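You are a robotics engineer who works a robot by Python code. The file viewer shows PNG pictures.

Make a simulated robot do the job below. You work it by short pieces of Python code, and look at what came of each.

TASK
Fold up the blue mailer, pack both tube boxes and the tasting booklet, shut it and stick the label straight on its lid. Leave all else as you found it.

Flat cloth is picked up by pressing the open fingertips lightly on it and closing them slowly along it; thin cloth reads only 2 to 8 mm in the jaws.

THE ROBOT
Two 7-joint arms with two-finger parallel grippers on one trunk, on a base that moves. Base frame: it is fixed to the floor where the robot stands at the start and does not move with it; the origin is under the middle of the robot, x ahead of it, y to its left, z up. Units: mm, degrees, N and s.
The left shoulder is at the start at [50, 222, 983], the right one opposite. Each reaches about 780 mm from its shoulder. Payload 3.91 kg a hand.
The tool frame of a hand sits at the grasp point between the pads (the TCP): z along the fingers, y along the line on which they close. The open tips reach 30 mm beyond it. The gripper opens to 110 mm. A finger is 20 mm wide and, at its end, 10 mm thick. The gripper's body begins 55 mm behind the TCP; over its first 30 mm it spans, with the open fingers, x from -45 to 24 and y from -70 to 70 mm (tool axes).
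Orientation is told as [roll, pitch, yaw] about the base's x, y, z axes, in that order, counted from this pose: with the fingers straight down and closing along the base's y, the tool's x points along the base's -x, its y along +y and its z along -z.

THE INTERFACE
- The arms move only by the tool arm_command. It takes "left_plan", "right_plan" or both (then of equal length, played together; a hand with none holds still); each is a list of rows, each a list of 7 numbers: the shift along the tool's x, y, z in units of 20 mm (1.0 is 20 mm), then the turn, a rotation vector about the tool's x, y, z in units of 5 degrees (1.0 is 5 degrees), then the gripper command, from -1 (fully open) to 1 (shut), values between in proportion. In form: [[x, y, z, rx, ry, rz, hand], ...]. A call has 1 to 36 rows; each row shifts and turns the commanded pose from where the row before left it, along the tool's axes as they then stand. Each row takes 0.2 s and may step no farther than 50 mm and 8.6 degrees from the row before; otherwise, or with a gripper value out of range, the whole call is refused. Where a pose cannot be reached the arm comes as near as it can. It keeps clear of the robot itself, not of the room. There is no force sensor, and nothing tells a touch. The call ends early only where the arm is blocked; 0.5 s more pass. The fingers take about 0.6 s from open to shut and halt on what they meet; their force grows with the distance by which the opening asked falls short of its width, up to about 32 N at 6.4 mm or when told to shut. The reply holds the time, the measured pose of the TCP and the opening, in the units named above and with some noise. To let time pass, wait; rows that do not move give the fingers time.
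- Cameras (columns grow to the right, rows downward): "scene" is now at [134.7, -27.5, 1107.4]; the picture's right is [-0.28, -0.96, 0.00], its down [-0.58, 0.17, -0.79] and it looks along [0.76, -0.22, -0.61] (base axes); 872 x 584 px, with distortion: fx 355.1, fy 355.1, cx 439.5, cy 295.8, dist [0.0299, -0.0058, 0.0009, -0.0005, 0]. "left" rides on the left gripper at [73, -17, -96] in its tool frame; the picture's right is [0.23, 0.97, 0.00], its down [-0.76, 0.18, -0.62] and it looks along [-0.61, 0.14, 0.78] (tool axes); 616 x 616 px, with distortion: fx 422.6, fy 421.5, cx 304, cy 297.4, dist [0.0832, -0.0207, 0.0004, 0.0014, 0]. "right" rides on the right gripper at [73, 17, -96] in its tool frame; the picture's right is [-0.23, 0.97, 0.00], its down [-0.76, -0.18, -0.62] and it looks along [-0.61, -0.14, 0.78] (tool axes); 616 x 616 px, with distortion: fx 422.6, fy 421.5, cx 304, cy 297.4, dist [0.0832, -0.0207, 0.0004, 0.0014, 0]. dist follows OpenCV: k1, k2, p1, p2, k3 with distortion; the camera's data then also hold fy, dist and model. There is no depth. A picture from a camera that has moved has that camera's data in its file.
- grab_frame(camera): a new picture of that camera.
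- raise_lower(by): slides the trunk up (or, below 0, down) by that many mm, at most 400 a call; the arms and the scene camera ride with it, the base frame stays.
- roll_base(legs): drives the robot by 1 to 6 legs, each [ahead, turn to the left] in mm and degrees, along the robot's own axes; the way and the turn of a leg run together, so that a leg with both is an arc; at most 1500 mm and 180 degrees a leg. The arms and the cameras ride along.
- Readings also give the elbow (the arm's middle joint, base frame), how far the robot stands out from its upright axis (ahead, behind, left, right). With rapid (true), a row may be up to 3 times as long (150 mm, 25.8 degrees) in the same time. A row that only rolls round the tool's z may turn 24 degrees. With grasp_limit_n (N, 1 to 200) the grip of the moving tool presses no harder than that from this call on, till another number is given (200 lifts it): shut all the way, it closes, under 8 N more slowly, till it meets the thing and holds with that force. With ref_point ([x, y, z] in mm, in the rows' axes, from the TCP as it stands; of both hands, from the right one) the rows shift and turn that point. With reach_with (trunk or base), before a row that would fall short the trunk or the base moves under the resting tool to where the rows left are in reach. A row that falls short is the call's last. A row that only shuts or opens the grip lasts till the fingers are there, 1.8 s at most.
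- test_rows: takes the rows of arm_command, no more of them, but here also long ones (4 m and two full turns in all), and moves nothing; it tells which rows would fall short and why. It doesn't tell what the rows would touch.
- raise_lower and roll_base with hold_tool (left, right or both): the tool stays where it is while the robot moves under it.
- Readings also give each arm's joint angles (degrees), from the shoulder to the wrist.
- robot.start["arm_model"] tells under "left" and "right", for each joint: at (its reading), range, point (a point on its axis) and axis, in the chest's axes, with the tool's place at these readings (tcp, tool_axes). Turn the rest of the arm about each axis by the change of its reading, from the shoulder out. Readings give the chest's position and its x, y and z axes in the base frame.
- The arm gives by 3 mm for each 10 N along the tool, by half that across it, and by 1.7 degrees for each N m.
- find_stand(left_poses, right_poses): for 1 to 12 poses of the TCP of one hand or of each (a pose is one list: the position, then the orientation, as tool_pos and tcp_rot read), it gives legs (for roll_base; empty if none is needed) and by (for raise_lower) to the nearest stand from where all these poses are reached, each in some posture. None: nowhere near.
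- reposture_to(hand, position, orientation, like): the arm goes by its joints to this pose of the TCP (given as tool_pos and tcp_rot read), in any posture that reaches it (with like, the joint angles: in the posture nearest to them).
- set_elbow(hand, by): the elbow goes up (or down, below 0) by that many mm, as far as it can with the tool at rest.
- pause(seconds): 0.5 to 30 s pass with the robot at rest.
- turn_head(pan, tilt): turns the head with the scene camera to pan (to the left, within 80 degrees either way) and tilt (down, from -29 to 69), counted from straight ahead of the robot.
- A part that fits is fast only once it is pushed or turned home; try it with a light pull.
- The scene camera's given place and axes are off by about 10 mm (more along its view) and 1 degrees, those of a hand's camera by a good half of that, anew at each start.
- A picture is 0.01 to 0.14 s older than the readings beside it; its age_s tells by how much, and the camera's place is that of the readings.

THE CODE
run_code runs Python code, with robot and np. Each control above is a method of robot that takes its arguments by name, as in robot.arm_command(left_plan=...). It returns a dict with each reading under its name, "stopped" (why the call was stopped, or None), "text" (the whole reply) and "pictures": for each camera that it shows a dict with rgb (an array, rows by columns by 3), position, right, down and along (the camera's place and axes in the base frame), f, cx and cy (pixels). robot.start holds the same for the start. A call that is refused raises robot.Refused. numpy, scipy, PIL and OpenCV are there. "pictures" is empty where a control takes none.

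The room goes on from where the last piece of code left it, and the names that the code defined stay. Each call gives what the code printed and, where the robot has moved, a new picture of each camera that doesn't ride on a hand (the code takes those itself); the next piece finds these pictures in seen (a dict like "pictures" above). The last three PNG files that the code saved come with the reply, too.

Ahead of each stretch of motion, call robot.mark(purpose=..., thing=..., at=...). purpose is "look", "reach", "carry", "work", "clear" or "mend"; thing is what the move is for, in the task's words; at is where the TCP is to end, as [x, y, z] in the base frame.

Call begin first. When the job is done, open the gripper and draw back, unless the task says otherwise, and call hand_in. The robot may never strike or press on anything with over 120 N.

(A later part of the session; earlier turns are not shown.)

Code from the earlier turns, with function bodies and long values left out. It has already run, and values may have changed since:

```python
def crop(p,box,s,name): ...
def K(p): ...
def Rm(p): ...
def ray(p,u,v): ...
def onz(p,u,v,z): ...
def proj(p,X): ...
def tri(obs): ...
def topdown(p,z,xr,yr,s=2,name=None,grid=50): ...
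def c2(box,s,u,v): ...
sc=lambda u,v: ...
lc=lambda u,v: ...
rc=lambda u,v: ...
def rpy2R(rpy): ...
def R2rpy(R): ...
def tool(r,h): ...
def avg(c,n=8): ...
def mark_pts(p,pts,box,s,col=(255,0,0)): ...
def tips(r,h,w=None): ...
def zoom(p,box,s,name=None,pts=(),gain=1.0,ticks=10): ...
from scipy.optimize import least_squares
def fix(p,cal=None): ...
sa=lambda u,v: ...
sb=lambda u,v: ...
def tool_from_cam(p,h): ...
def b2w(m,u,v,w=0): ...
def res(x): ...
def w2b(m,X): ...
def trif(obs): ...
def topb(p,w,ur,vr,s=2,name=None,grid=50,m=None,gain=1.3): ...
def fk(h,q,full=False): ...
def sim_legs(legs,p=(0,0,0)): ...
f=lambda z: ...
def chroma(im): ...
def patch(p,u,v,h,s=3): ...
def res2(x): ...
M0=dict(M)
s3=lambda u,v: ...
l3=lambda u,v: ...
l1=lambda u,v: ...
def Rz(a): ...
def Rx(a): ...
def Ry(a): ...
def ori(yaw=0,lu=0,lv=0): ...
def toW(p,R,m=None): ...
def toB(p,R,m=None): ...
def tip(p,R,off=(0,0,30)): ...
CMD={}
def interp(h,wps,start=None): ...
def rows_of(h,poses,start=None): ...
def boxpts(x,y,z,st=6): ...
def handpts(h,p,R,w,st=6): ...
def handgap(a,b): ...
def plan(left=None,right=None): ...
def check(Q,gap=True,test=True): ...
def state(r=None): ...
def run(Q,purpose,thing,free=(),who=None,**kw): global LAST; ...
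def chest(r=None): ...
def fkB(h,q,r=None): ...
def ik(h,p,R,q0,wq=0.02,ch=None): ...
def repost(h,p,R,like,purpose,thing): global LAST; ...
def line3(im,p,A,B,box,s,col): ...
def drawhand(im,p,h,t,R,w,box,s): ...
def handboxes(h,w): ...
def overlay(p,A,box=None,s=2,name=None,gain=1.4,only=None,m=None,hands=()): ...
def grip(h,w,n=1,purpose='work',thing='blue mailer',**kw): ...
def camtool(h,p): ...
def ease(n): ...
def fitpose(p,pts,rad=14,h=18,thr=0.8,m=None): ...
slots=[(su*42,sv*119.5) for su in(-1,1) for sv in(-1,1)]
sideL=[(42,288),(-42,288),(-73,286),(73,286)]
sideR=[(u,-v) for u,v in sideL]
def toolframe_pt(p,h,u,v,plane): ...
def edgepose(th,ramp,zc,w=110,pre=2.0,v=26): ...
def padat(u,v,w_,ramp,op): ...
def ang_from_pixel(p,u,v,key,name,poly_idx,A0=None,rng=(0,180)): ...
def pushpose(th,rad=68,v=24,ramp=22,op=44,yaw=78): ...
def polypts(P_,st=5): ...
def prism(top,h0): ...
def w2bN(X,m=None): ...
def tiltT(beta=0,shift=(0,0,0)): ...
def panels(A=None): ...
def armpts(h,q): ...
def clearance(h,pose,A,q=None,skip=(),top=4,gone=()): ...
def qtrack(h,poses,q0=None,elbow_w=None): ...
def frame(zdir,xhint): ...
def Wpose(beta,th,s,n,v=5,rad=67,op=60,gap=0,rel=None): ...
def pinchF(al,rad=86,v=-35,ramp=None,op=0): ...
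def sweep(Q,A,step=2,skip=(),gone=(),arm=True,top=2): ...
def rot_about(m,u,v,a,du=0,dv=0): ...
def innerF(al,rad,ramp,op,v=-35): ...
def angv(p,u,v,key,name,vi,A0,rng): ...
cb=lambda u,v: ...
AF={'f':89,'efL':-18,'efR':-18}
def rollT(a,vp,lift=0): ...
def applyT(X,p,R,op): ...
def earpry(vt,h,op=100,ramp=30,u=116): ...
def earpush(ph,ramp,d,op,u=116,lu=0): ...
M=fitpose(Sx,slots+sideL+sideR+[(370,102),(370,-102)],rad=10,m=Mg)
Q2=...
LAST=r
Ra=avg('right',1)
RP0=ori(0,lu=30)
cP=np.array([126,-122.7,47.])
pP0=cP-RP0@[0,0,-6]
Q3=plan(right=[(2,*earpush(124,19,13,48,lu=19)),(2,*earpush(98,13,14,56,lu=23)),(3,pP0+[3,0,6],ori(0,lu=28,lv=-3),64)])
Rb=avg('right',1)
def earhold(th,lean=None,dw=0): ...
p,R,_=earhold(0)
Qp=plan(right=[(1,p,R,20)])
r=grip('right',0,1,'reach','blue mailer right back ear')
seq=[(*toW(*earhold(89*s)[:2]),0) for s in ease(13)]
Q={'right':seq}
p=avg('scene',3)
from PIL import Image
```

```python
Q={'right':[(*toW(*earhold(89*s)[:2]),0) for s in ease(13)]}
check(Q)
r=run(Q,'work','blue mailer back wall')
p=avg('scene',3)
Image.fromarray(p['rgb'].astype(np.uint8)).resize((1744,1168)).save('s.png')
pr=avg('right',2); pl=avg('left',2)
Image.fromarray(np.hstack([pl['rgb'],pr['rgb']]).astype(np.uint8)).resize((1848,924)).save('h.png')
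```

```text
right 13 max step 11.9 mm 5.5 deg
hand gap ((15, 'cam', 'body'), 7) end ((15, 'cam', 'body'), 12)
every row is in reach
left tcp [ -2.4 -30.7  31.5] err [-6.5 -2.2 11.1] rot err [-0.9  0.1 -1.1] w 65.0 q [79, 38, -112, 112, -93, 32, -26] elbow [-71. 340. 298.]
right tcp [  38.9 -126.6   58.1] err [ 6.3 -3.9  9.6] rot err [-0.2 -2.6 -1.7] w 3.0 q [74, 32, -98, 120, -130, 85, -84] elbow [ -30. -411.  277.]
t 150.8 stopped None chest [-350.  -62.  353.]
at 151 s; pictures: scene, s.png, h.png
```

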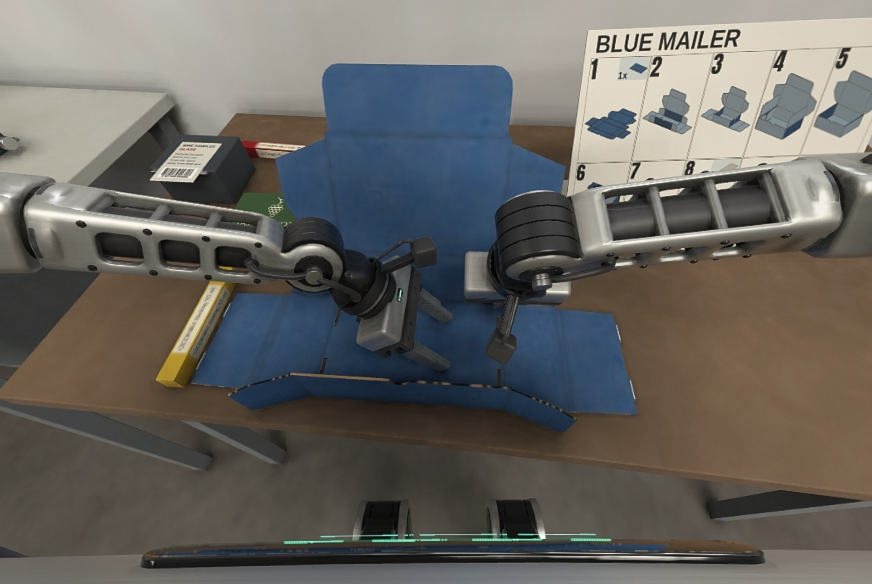

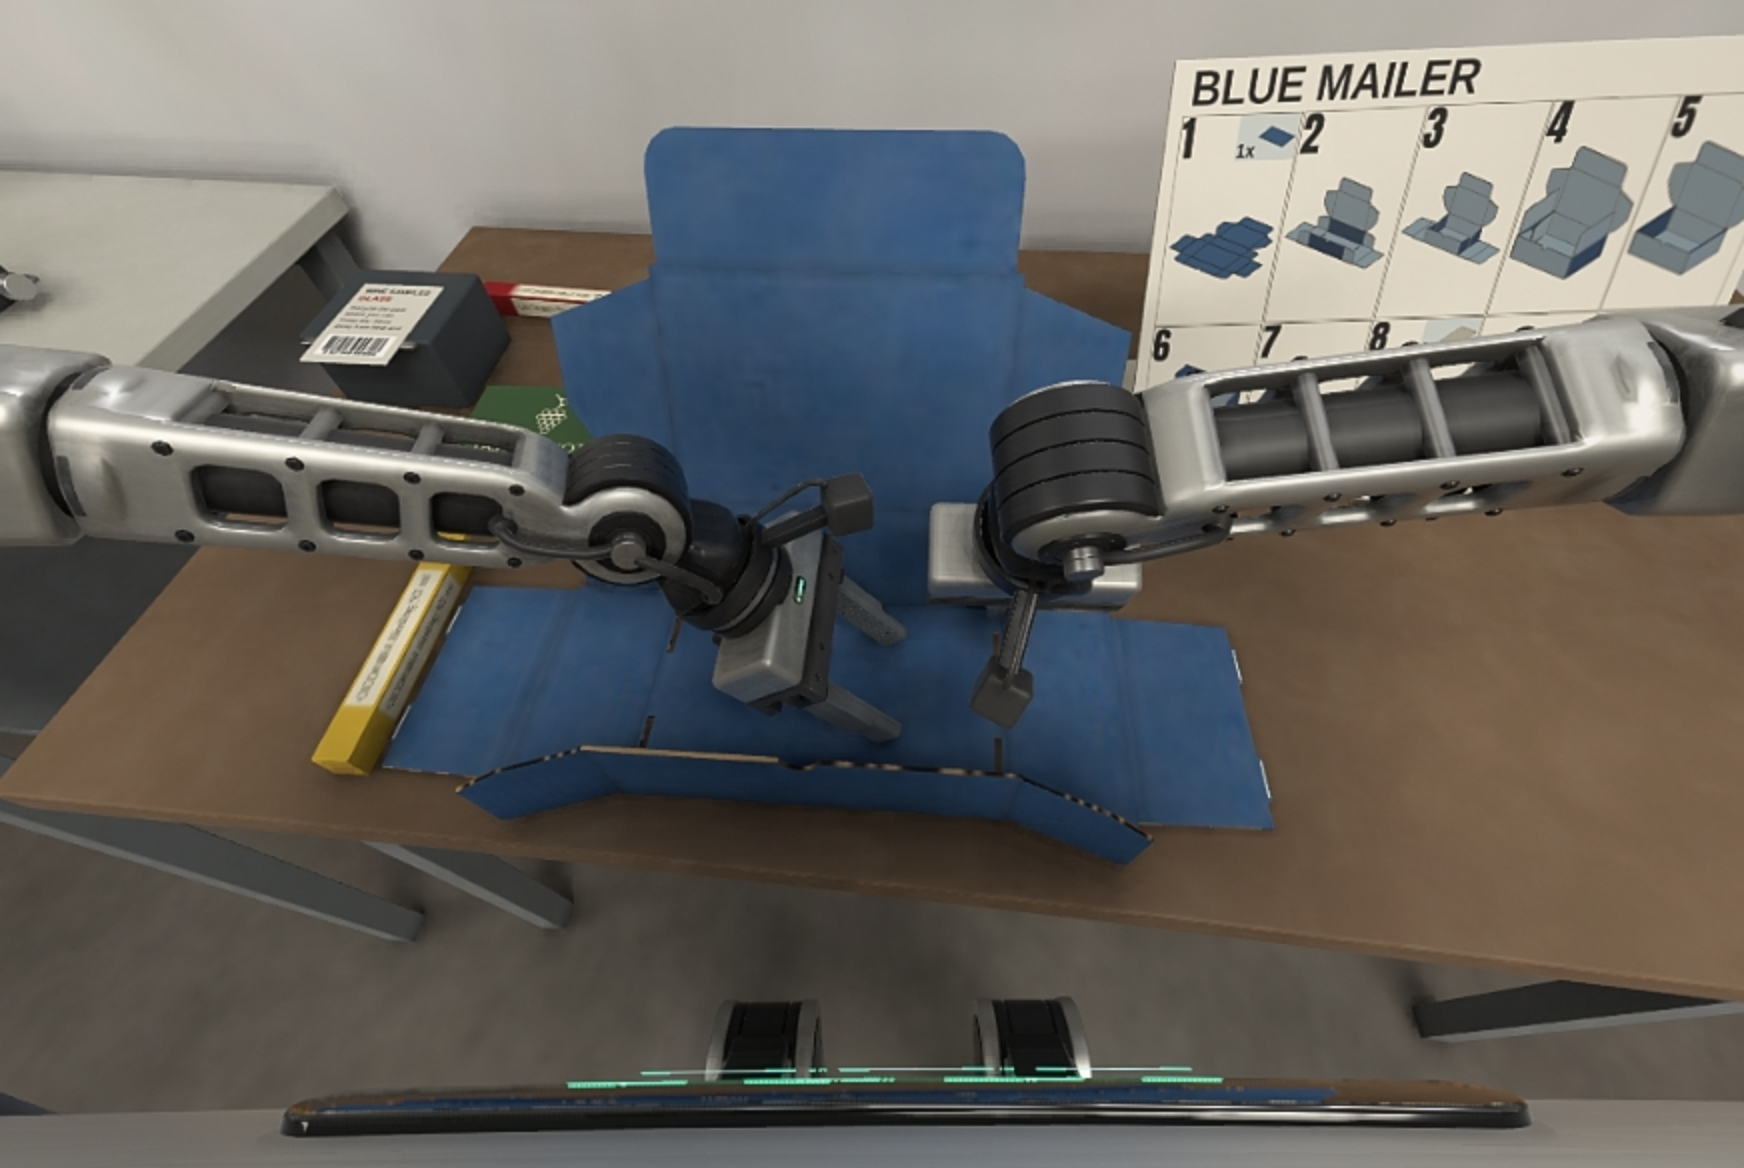

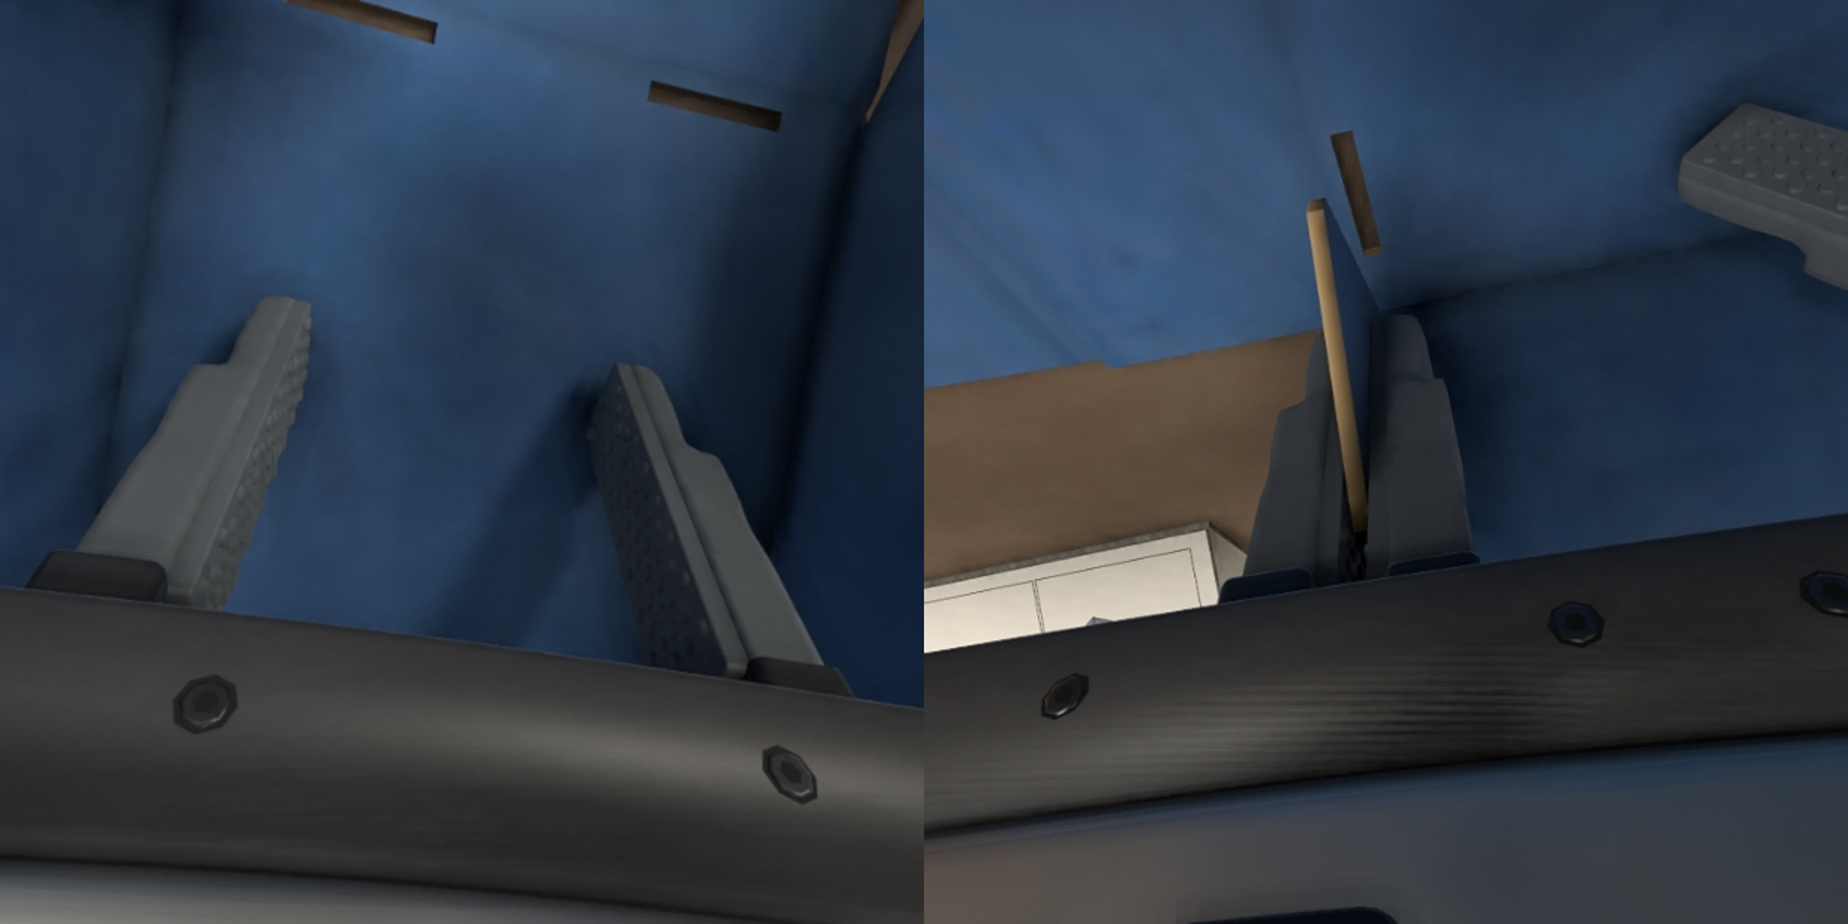

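```python
Sx=avg('scene',4)
print(slots,sideL,sideR)
Mn=fitpose(Sx,slots+sideL+sideR,22,thr=0.7)
Mprev=M; M=Mn
def fitang(p,obs,A0,keys):
    q=fix(p)
    def f(x):
        A=dict(A0); A.update(zip(keys,x)); Pn=panels(A)
        return np.concatenate([proj(q,b2w(M,*Pn[n][i]))[0]-np.array(uv) for n,i,uv in obs])
    s=least_squares(f,[A0.get(k,0) for k in keys],diff_step=None,x_scale=5); print(dict(zip(keys,s.x.round(1))),s.fun.round(1)); A=dict(A0); A.update(zip(keys,s.x)); return A
A=dict(AF); A.update(b=55,ebR=88,lid=0.1,tuck=0.1)
A=fitang(Sx,[('lid',2,(651/2,270/2)),('lid',3,(1020/2,272/2)),('dL',5,(552/2,316/2))],A,['b','lid'])
overlay(Sx,A,(130,40,700,470),3,'o.png',hands=())
state()
```

```text
[(-42, -119.5), (-42, 119.5), (42, -119.5), (42, 119.5)] [(42, 288), (-42, 288), (-73, 286), (73, 286)] [(42, -288), (-42, -288), (-73, -286), (73, -286)]
shift [-6.22 -1.64 -2.35] n 11 [((-42.0, -119.5), (2.4, -0.7)), ((-42.0, 119.5), (12.1, -1.4)), ((42.0, 119.5), (-8.7, -0.8)), ((42.0, 288.0), (-0.1, -0.0)), ((-42.0, 288.0), (-12.3, 2.1)), ((-73.0, 286.0), (0.2, 0.3)), ((73.0, 286.0), (1.0, 0.5)), ((42.0, -288.0), (0.5, -0.0)), ((-42.0, -288.0), (0.1, 0.1)), ((-73.0, -286.0), (-0.8, -0.2)), ((73.0, -286.0), (-0.9, 0.5))]
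{'b': np.float64(69.6), 'lid': np.float64(-12.0)} [-0.1 -2.1  0.4  1.2  0.4  1. ]
left tcp [  5.  -28.9  31.5] err [-6.4 -2.5 11.1] rot err [-0.9  0.1 -1.1] w 65.0 q [79, 38, -112, 112, -93, 32, -26] elbow [-79. 339. 298.]
right tcp [  50.2 -123.    58.1] err [ 6.5 -3.7  9.6] rot err [-0.1 -2.6 -1.7] w 3.0 q [74, 32, -98, 120, -130, 85, -84] elbow [  -7. -410.  277.]
t 150.8 stopped None chest [-341.  -75.  353.]
at 151 s; pictures: o.png
```

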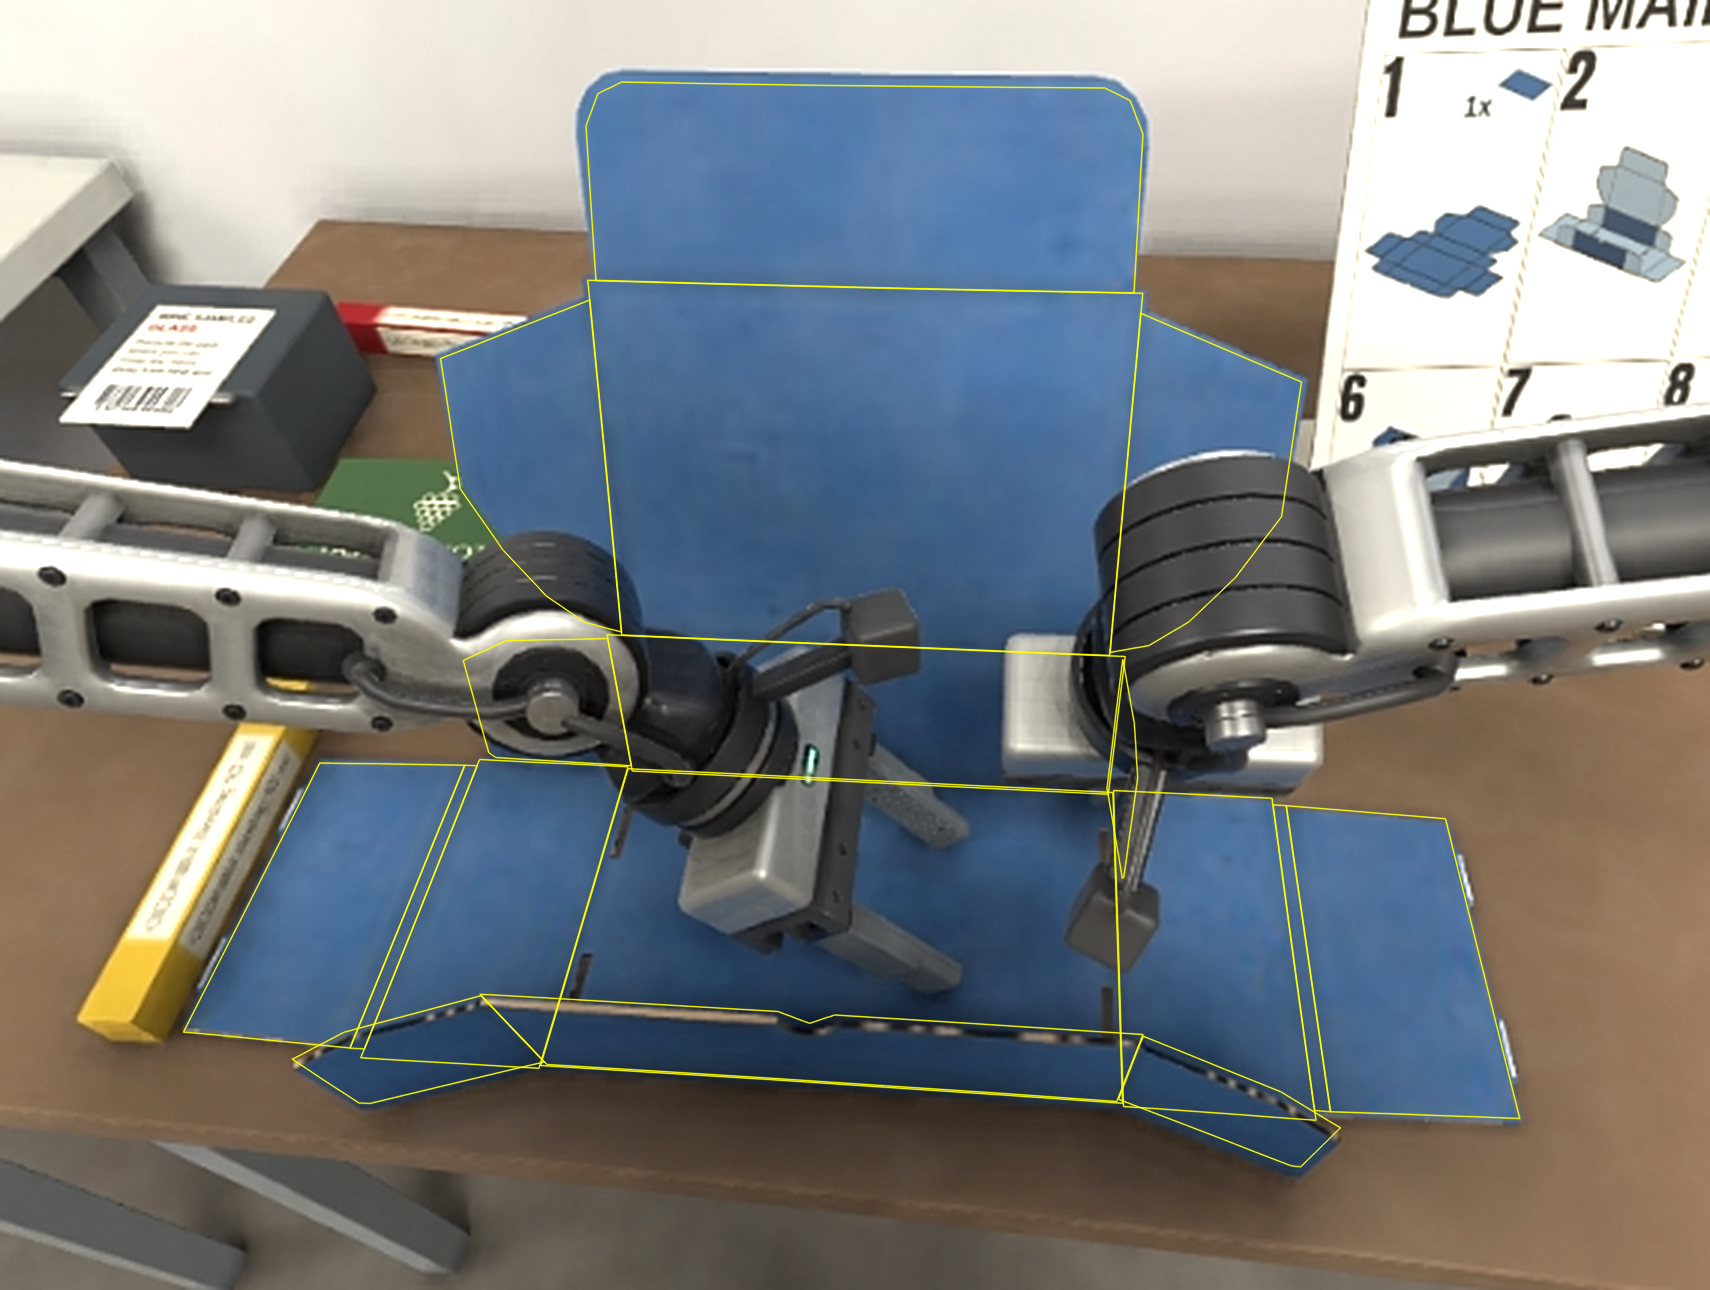

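```python
pr=avg('right',3); pl=avg('left',3)
for b in (55,58,61,64,67,70):
    A1=dict(A); A1.update(b=b,ebR=88)
    Pn=panels(A1)['ebR']; print(b,proj(fix(pr),b2w(M,*Pn.T).T).round(0).tolist())
A1=dict(A); A1.update(b=62,lid=-2)
a=overlay(pr,A1,(100,0,500,400),2.4,None,only=('ebR','base','sR'))
b=overlay(pl,A1,(0,0,400,400),2.4,None,only=('ebR','base','sR','b'))
Image.fromarray(np.hstack([a,b])).save('o.png')
overlay(Sx,A1,(130,40,700,470),3,'o2.png',hands=());
```

```text
55 [[305.0, 216.0], [263.0, 191.0], [262.0, 201.0], [300.0, 411.0], [320.0, 421.0], [335.0, 385.0]]
58 [[305.0, 216.0], [260.0, 176.0], [258.0, 185.0], [295.0, 399.0], [317.0, 417.0], [335.0, 387.0]]
61 [[305.0, 216.0], [257.0, 161.0], [255.0, 169.0], [291.0, 387.0], [314.0, 412.0], [334.0, 390.0]]
64 [[305.0, 215.0], [254.0, 146.0], [253.0, 153.0], [286.0, 372.0], [311.0, 405.0], [333.0, 391.0]]
67 [[305.0, 215.0], [252.0, 132.0], [250.0, 137.0], [280.0, 356.0], [308.0, 398.0], [332.0, 392.0]]
70 [[305.0, 215.0], [250.0, 118.0], [247.0, 121.0], [275.0, 339.0], [304.0, 389.0], [331.0, 393.0]]
at 151 s; pictures: o.png, o2.png
```

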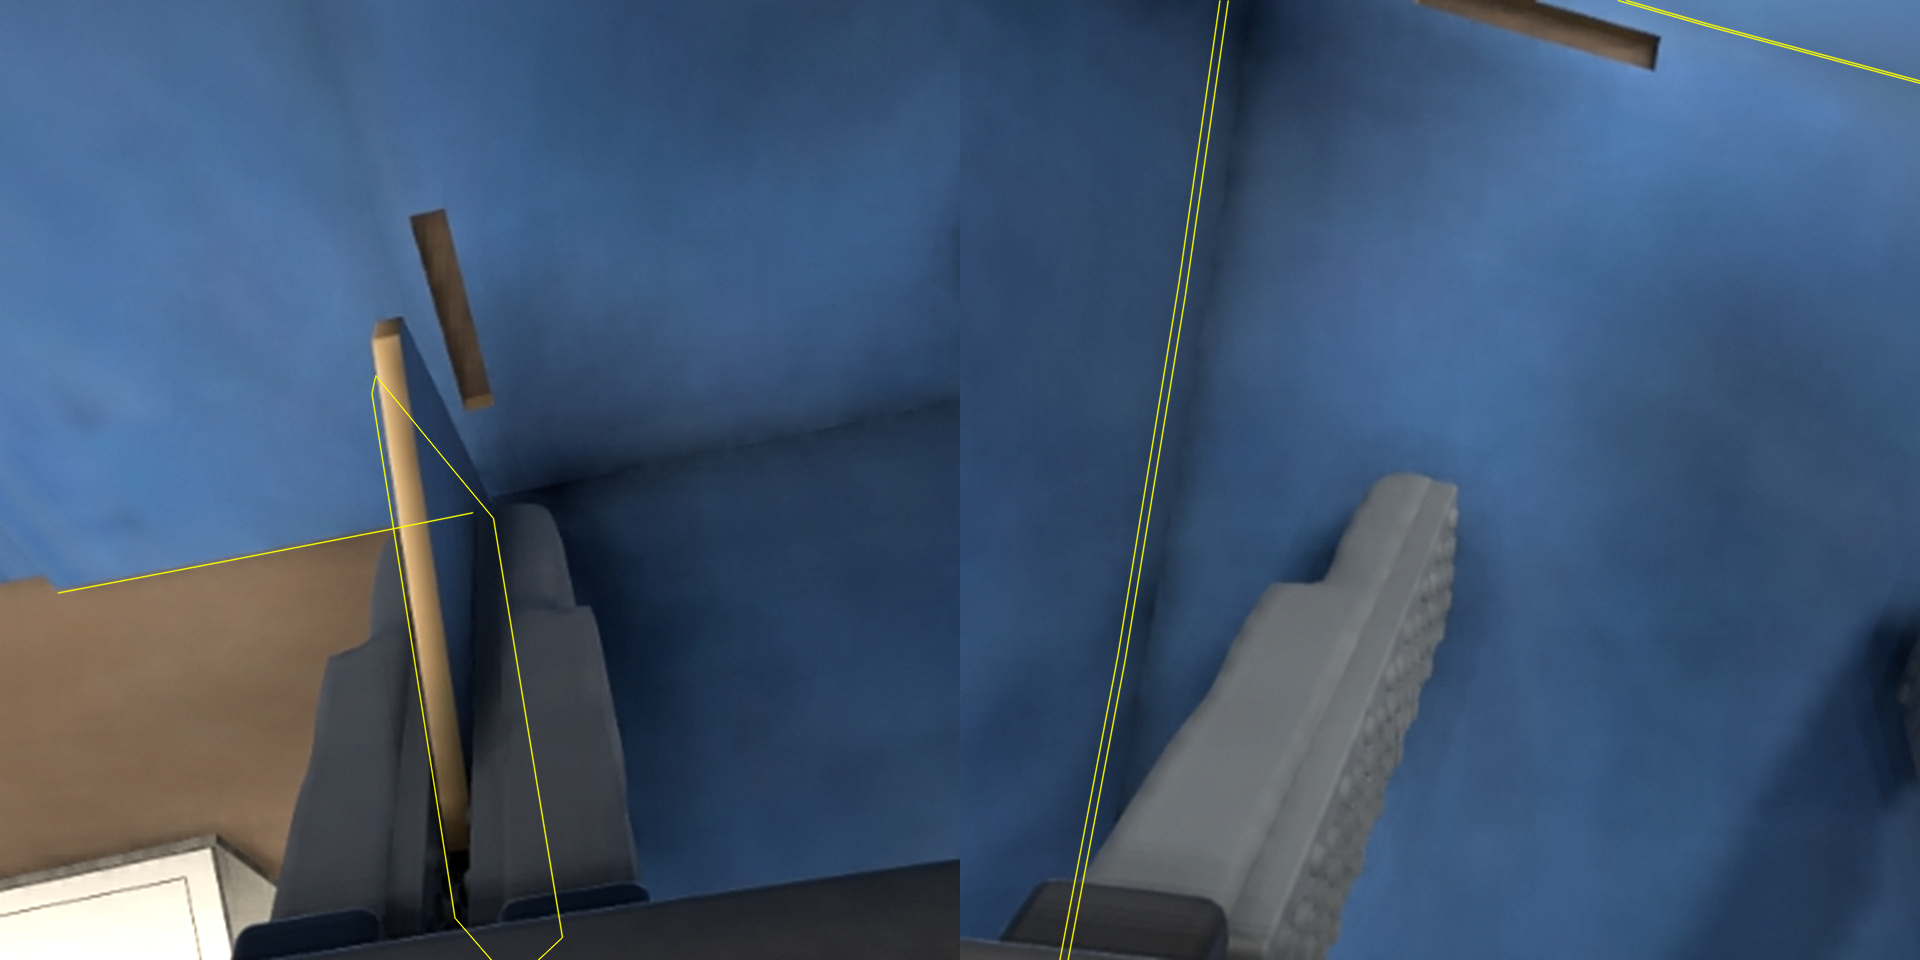

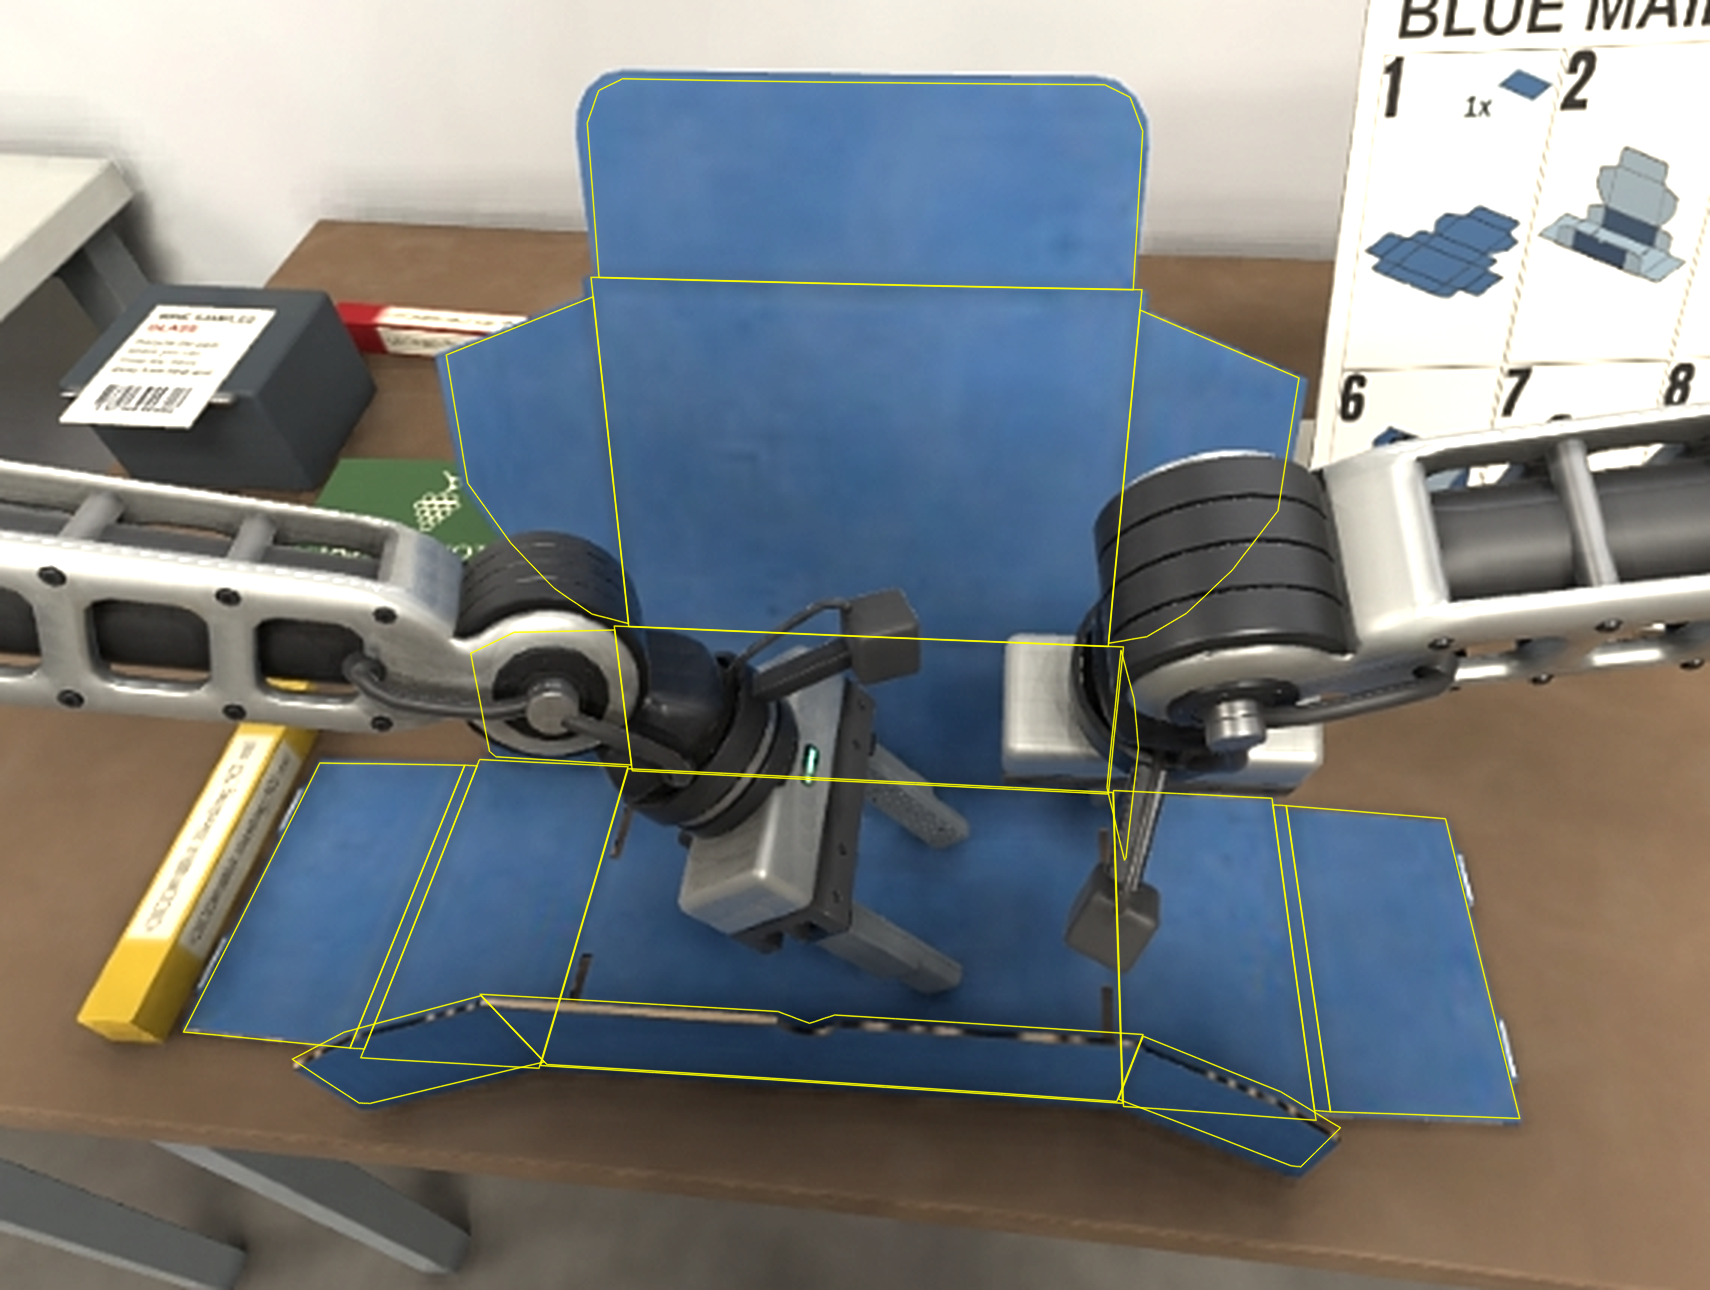

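```python
def earhold2(th,lean,lead=0,dw=0,v=-122.7):
    R=ori(0,lu=lean); rel=Ry(-th)@np.array([40.8,0,47.2]); tg=np.array([-rel[2],0,rel[0]])/np.linalg.norm(rel)
    c=np.array([78.7,v,-0.9])+rel+lead*tg; return c-R@[0,0,3]+[0,0,dw],R,0
print(earhold2(67,-18)[0], toB(*CMD['right'][:2])[0])
Q=plan(right=[(2,*earhold2(74,-21,8,-3,-121)),(2,*earhold2(84,-24,8,-2,-122.3)),(2,*earhold2(91,-25,6,-3))])
check(Q)
A1=dict(A); A1.update(b=90,lid=-3)
print(clearance('right',Q['right'][-1],A1,skip=[('tip','ebR'),('fin','ebR')],top=8))
print(clearance('left',CMD['left'],A1,q=LAST['left_joint angles'],top=8))
```

```text
[  50.26694998 -122.7          57.95227683] [  43.75848439 -119.36388177   48.55751033]
right 6 max step 5.3 mm 2.1 deg
hand gap ((15, 'cam', 'body'), 0) end ((20, 'cam', 'body'), 5)
every row is in reach
[(4, 'cam', 'f'), (4, 'tip+1', 'base'), (4, 'tip+1', 'sR'), (4, 'tip-1', 'base'), (4, 'tip-1', 'sR'), (5, 'cam', 'efR'), (5, 'tip+1', 'table'), (5, 'tip-1', 'table')]
[(-8, 'tip+1', 'table'), (-8, 'tip-1', 'table'), (2, 'tip+1', 'base'), (2, 'tip-1', 'base'), (12, 'fin+1', 'base'), (12, 'fin-1', 'base'), (13, 'rail', 'b'), (13, 'rail', 'lid')]
at 151 s; pictures: scene
```

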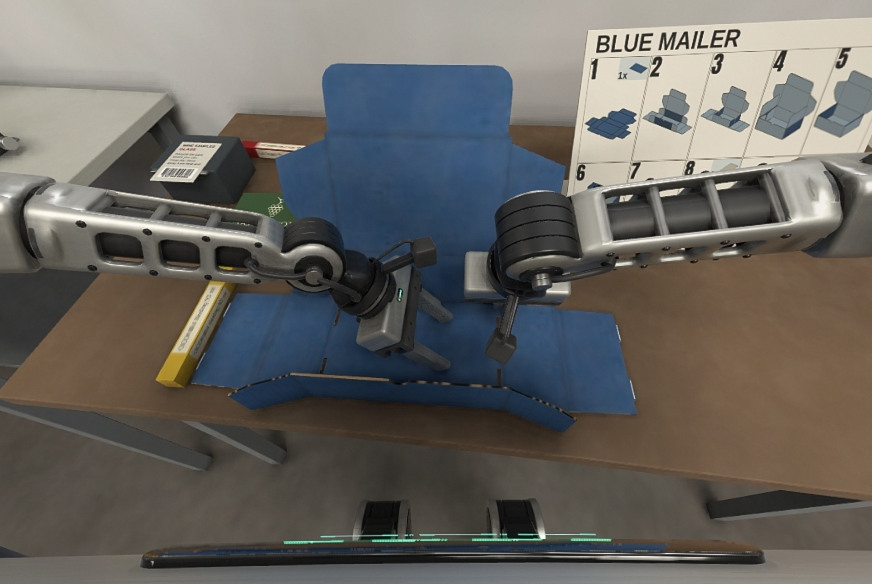

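```python
Q=plan(right=[(2,*earhold2(74,-20,8,-3,-121)),(2,*earhold2(84,-21.5,8,-2,-122.3)),(2,*earhold2(90,-22,6,-3))])
r=run(Q,'work','blue mailer back wall',grasp_limit_n=20)
Sx=avg('scene',3); pr=avg('right',2); pl=avg('left',2)
Mn=fitpose(Sx,sideL+sideR,16,thr=0.7); M=Mn; state()
A1=dict(A); A1.update(b=90,lid=-3)
a=overlay(pr,A1,(100,0,500,400),2.4,None,only=('ebR','base','sR'))
b=overlay(pl,A1,(0,0,400,400),2.4,None,only=('ebR','base','sR','b'))
Image.fromarray(np.hstack([a,b])).save('o.png')
overlay(Sx,A1,(100,0,740,470),2.8,'o2.png',hands=());
```

```text
left tcp [  5.  -28.9  31.4] err [-6.4 -2.5 11. ] rot err [-1. -0. -1.] w 65.0 q [79, 38, -112, 112, -93, 31, -26] elbow [-79. 339. 298.]
right tcp [  30.  -124.1   41.5] err [ 3.5 -1.4  6.4] rot err [-0.  -1.8 -0.2] w 2.8 q [71, 31, -102, 124, -138, 87, -77] elbow [  -9. -405.  266.]
t 152.3 stopped None chest [-339.  -72.  352.]
shift [-0.43  0.21 -0.21] n 8 [((42, 288), (0.4, -0.1)), ((-42, 288), (-12.6, 1.2)), ((-73, 286), (-0.1, 0.5)), ((73, 286), (0.7, 0.0)), ((42, -288), (0.4, -0.1)), ((-42, -288), (0.6, -0.3)), ((-73, -286), (0.2, -0.3)), ((73, -286), (-5.7, -0.6))]
left tcp [  5.5 -29.1  31.4] err [-6.4 -2.5 11. ] rot err [-1. -0. -1.] w 65.0 q [79, 38, -112, 112, -93, 31, -26] elbow [-80. 338. 298.]
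right tcp [  30.8 -124.2   41.5] err [ 3.5 -1.4  6.4] rot err [ 0.  -1.8 -0.2] w 2.8 q [71, 31, -102, 124, -138, 87, -77] elbow [  -7. -406.  266.]
t 152.3 stopped None chest [-338.  -73.  352.]
at 152 s; pictures: scene, o.png, o2.png
```

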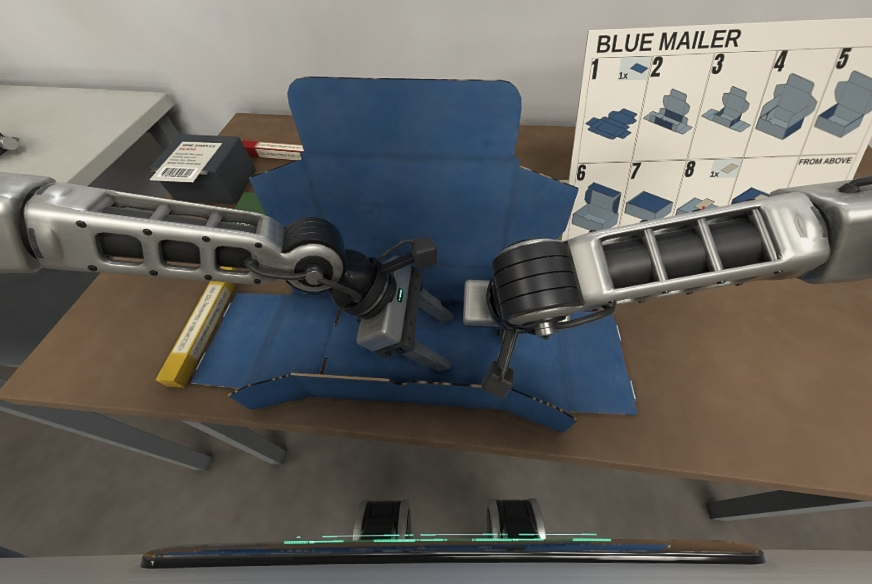

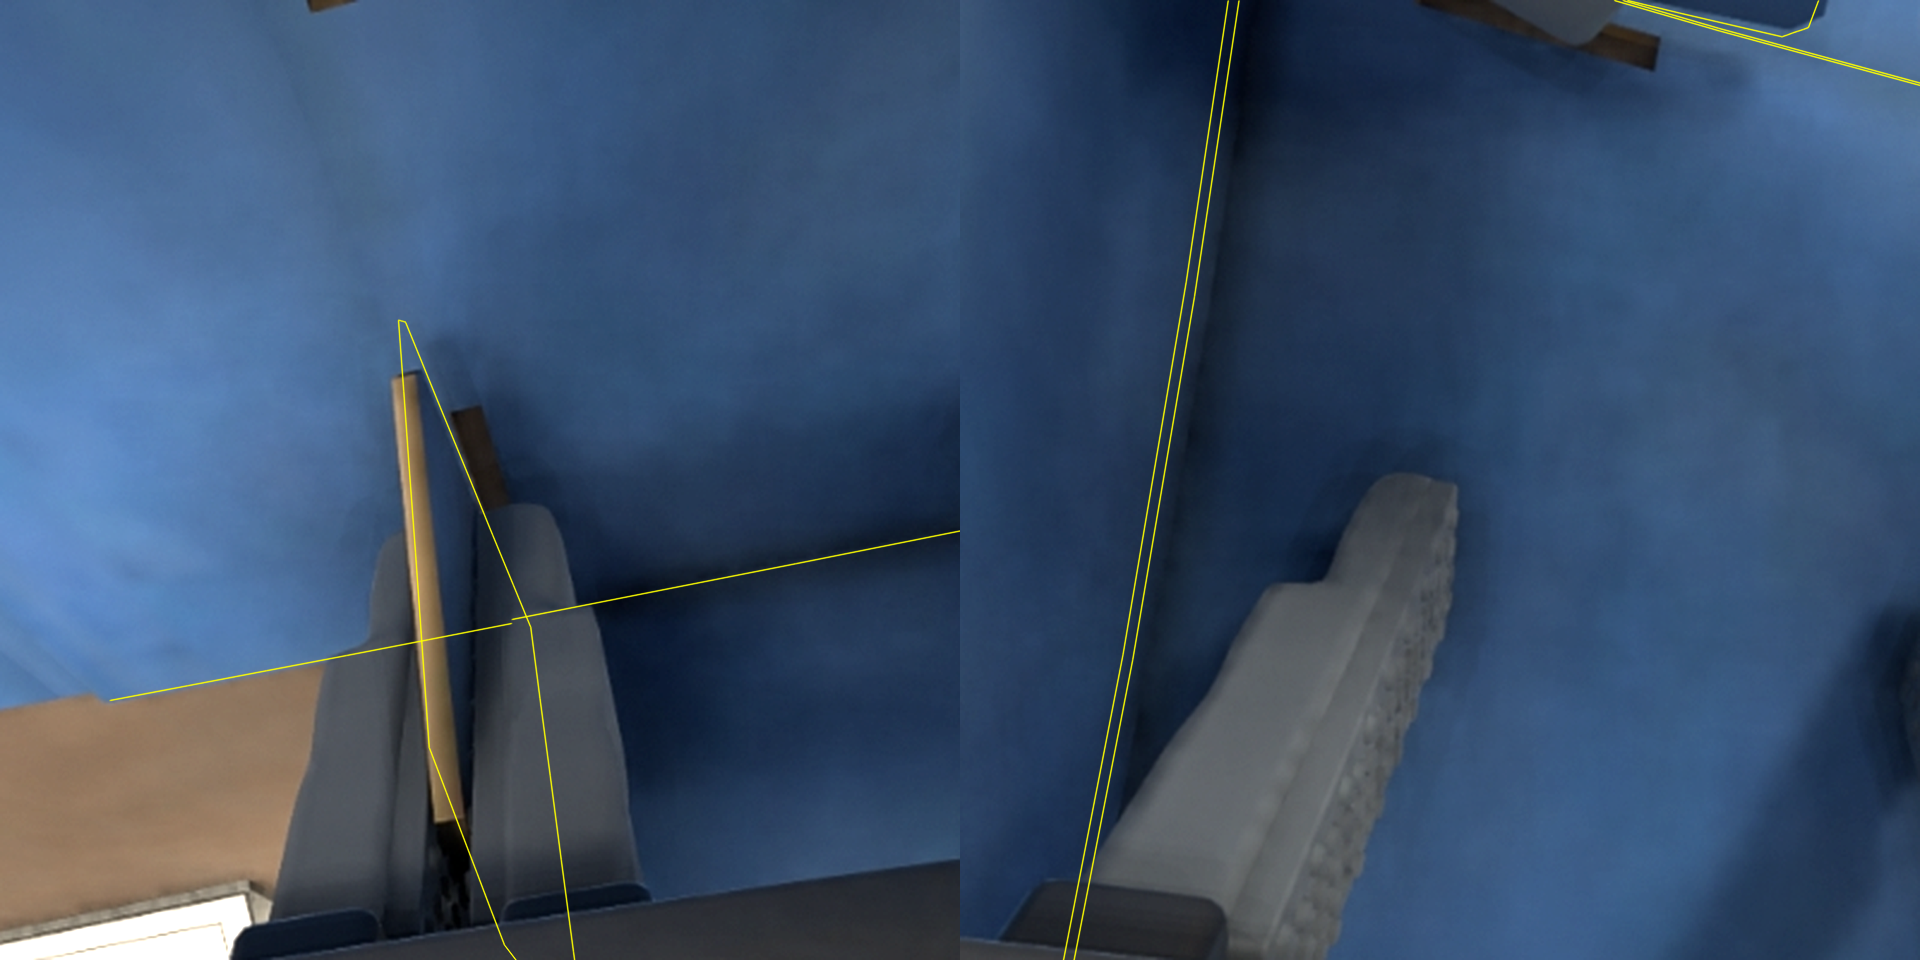

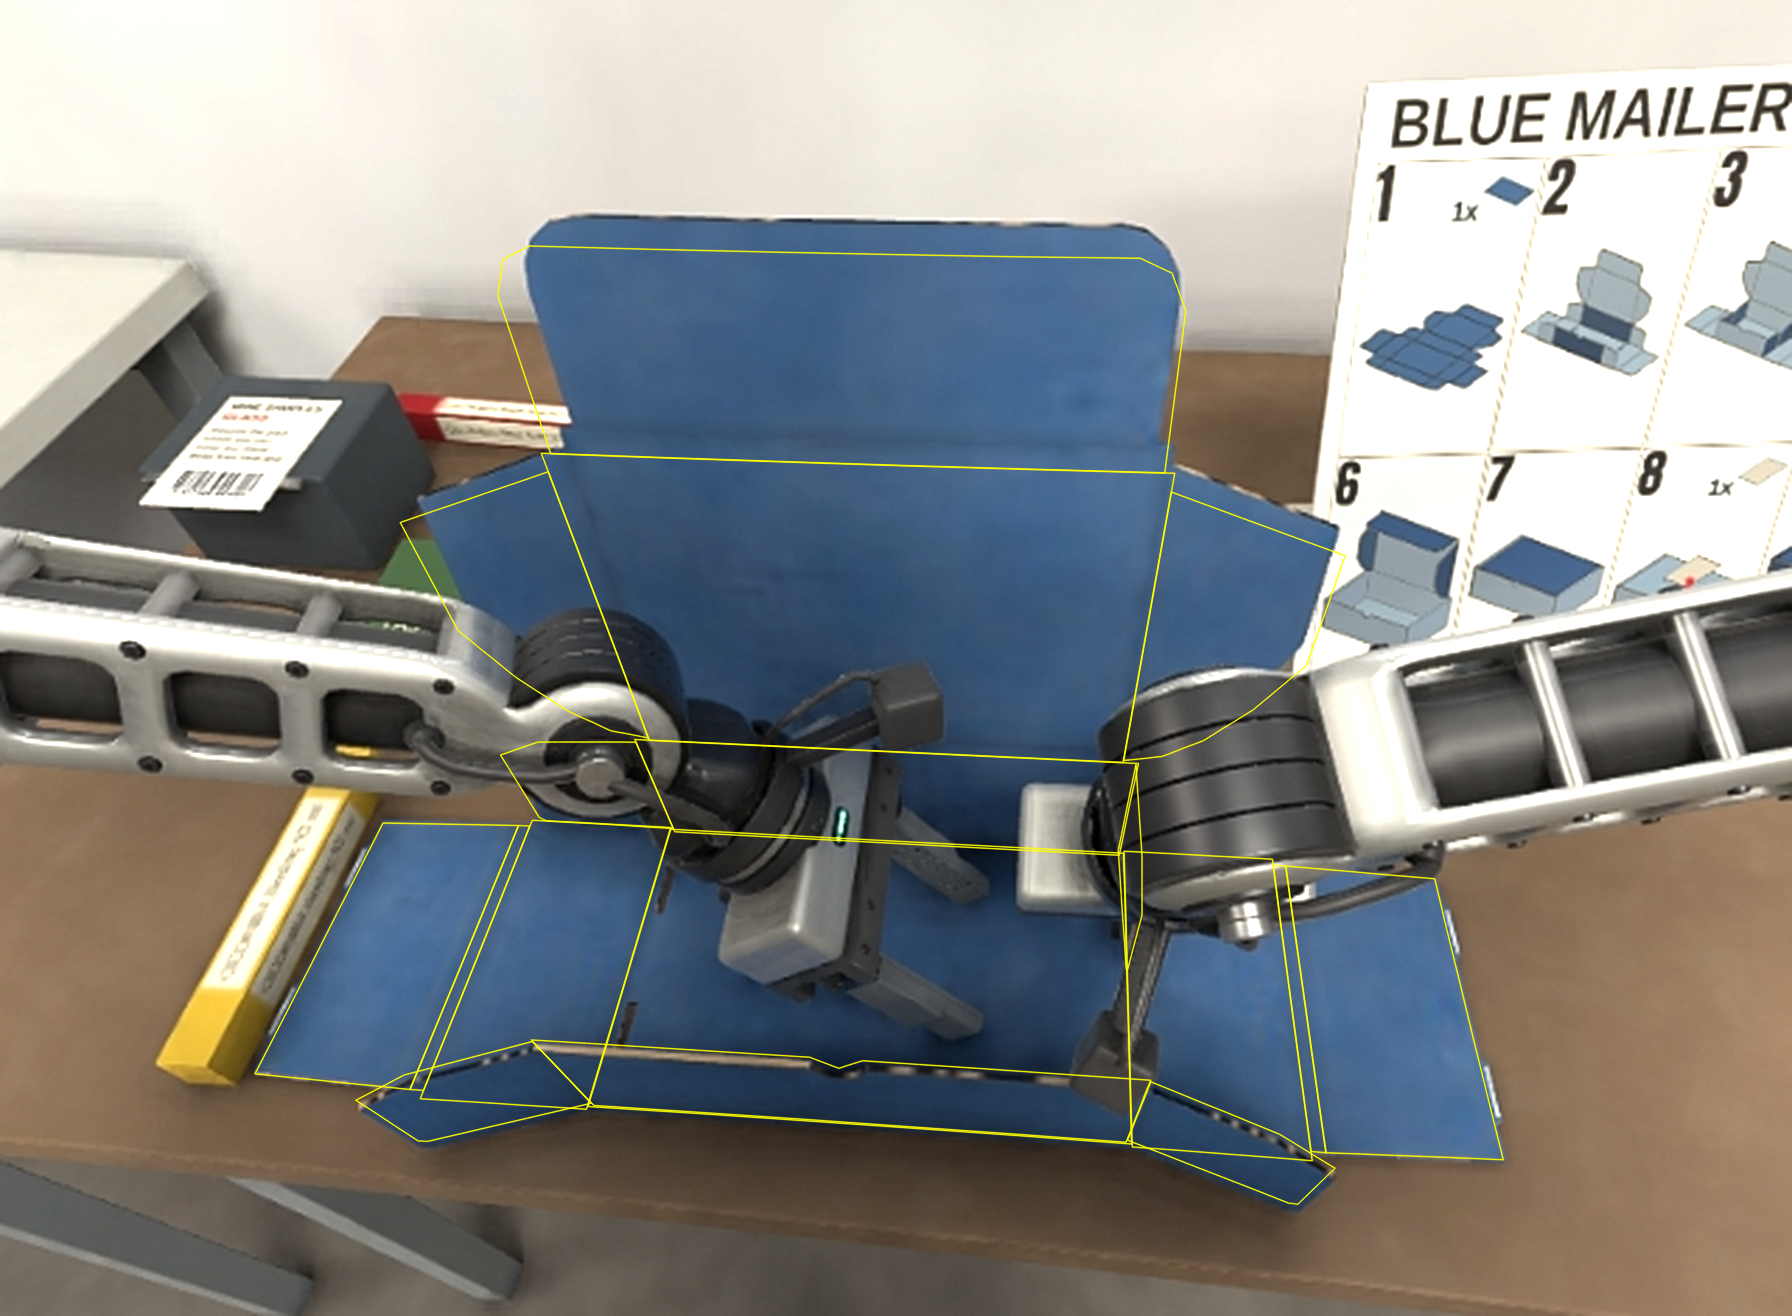

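```python
A1=dict(A); A1.update(b=83,lid=-3,f=87)
tp,tR=tool(LAST,'right'); print(clearance('right',(tp,tR,2.8),A1,skip=[('tip','ebR'),('fin','ebR')],top=5))
pe=np.array([25.5,-124,34.]); print(clearance('right',(*toW(pe,ori(0,lu=-23)),2.8),A1,skip=[('tip','ebR'),('fin','ebR')],top=5))
Q=plan(right=[(3,np.array([21.5,-123,26.]),ori(0,lu=-20.5),0)])
r=run(Q,'work','blue mailer back wall',grasp_limit_n=200)
Sx=avg('scene',3); pr=avg('right',2); pl=avg('left',2)
Mn=fitpose(Sx,sideL+sideR,8,thr=0.7); M=Mn; state()
A1=dict(A); A1.update(b=90,lid=-3)
a=overlay(pr,A1,(100,0,500,400),2.4,None,only=('ebR','base','sR'))
b=overlay(pl,A1,(0,0,400,400),2.4,None,only=('ebR','base','sR','b'))
Image.fromarray(np.hstack([a,b])).save('o.png')
overlay(Sx,A1,(100,0,740,470),2.8,'o2.png',hands=());
```

```text
[(8, 'cam', 'f'), (9, 'cam', 'efR'), (10, 'tip+1', 'base'), (10, 'tip+1', 'sR'), (10, 'tip-1', 'base')]
[(3, 'tip+1', 'base'), (3, 'tip-1', 'base'), (3, 'tip-1', 'sR'), (4, 'tip+1', 'sR'), (4, 'tip+1', 'table')]
left tcp [  5.5 -29.1  31.4] err [-6.4 -2.5 11. ] rot err [-1. -0. -1.] w 65.0 q [79, 37, -112, 112, -93, 31, -26] elbow [-80. 338. 298.]
right tcp [  25.2 -123.1   34.9] err [ 3.7 -0.1  8.9] rot err [ 0.1 -3.3 -0.2] w 2.7 q [70, 31, -102, 124, -140, 87, -76] elbow [ -10. -403.  256.]
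t 153.4 stopped None chest [-339.  -73.  352.]
shift [ 0.31  0.03 -0.02] n 5 [((42, 288), (-0.0, -0.0)), ((-73, 286), (-0.4, 0.6)), ((73, 286), (0.4, 0.1)), ((-42, -288), (-0.0, -0.3)), ((-73, -286), (0.0, -0.3))]
left tcp [  5.2 -29.1  31.4] err [-6.4 -2.5 11. ] rot err [-1. -0. -1.] w 65.0 q [79, 37, -112, 112, -93, 31, -26] elbow [-80. 338. 298.]
right tcp [  25.  -123.2   34.9] err [ 3.7 -0.1  8.9] rot err [ 0.1 -3.3 -0.2] w 2.7 q [70, 31, -102, 124, -140, 87, -76] elbow [ -10. -403.  256.]
t 153.4 stopped None chest [-339.  -73.  352.]
at 153 s; pictures: scene, o.png, o2.png
```

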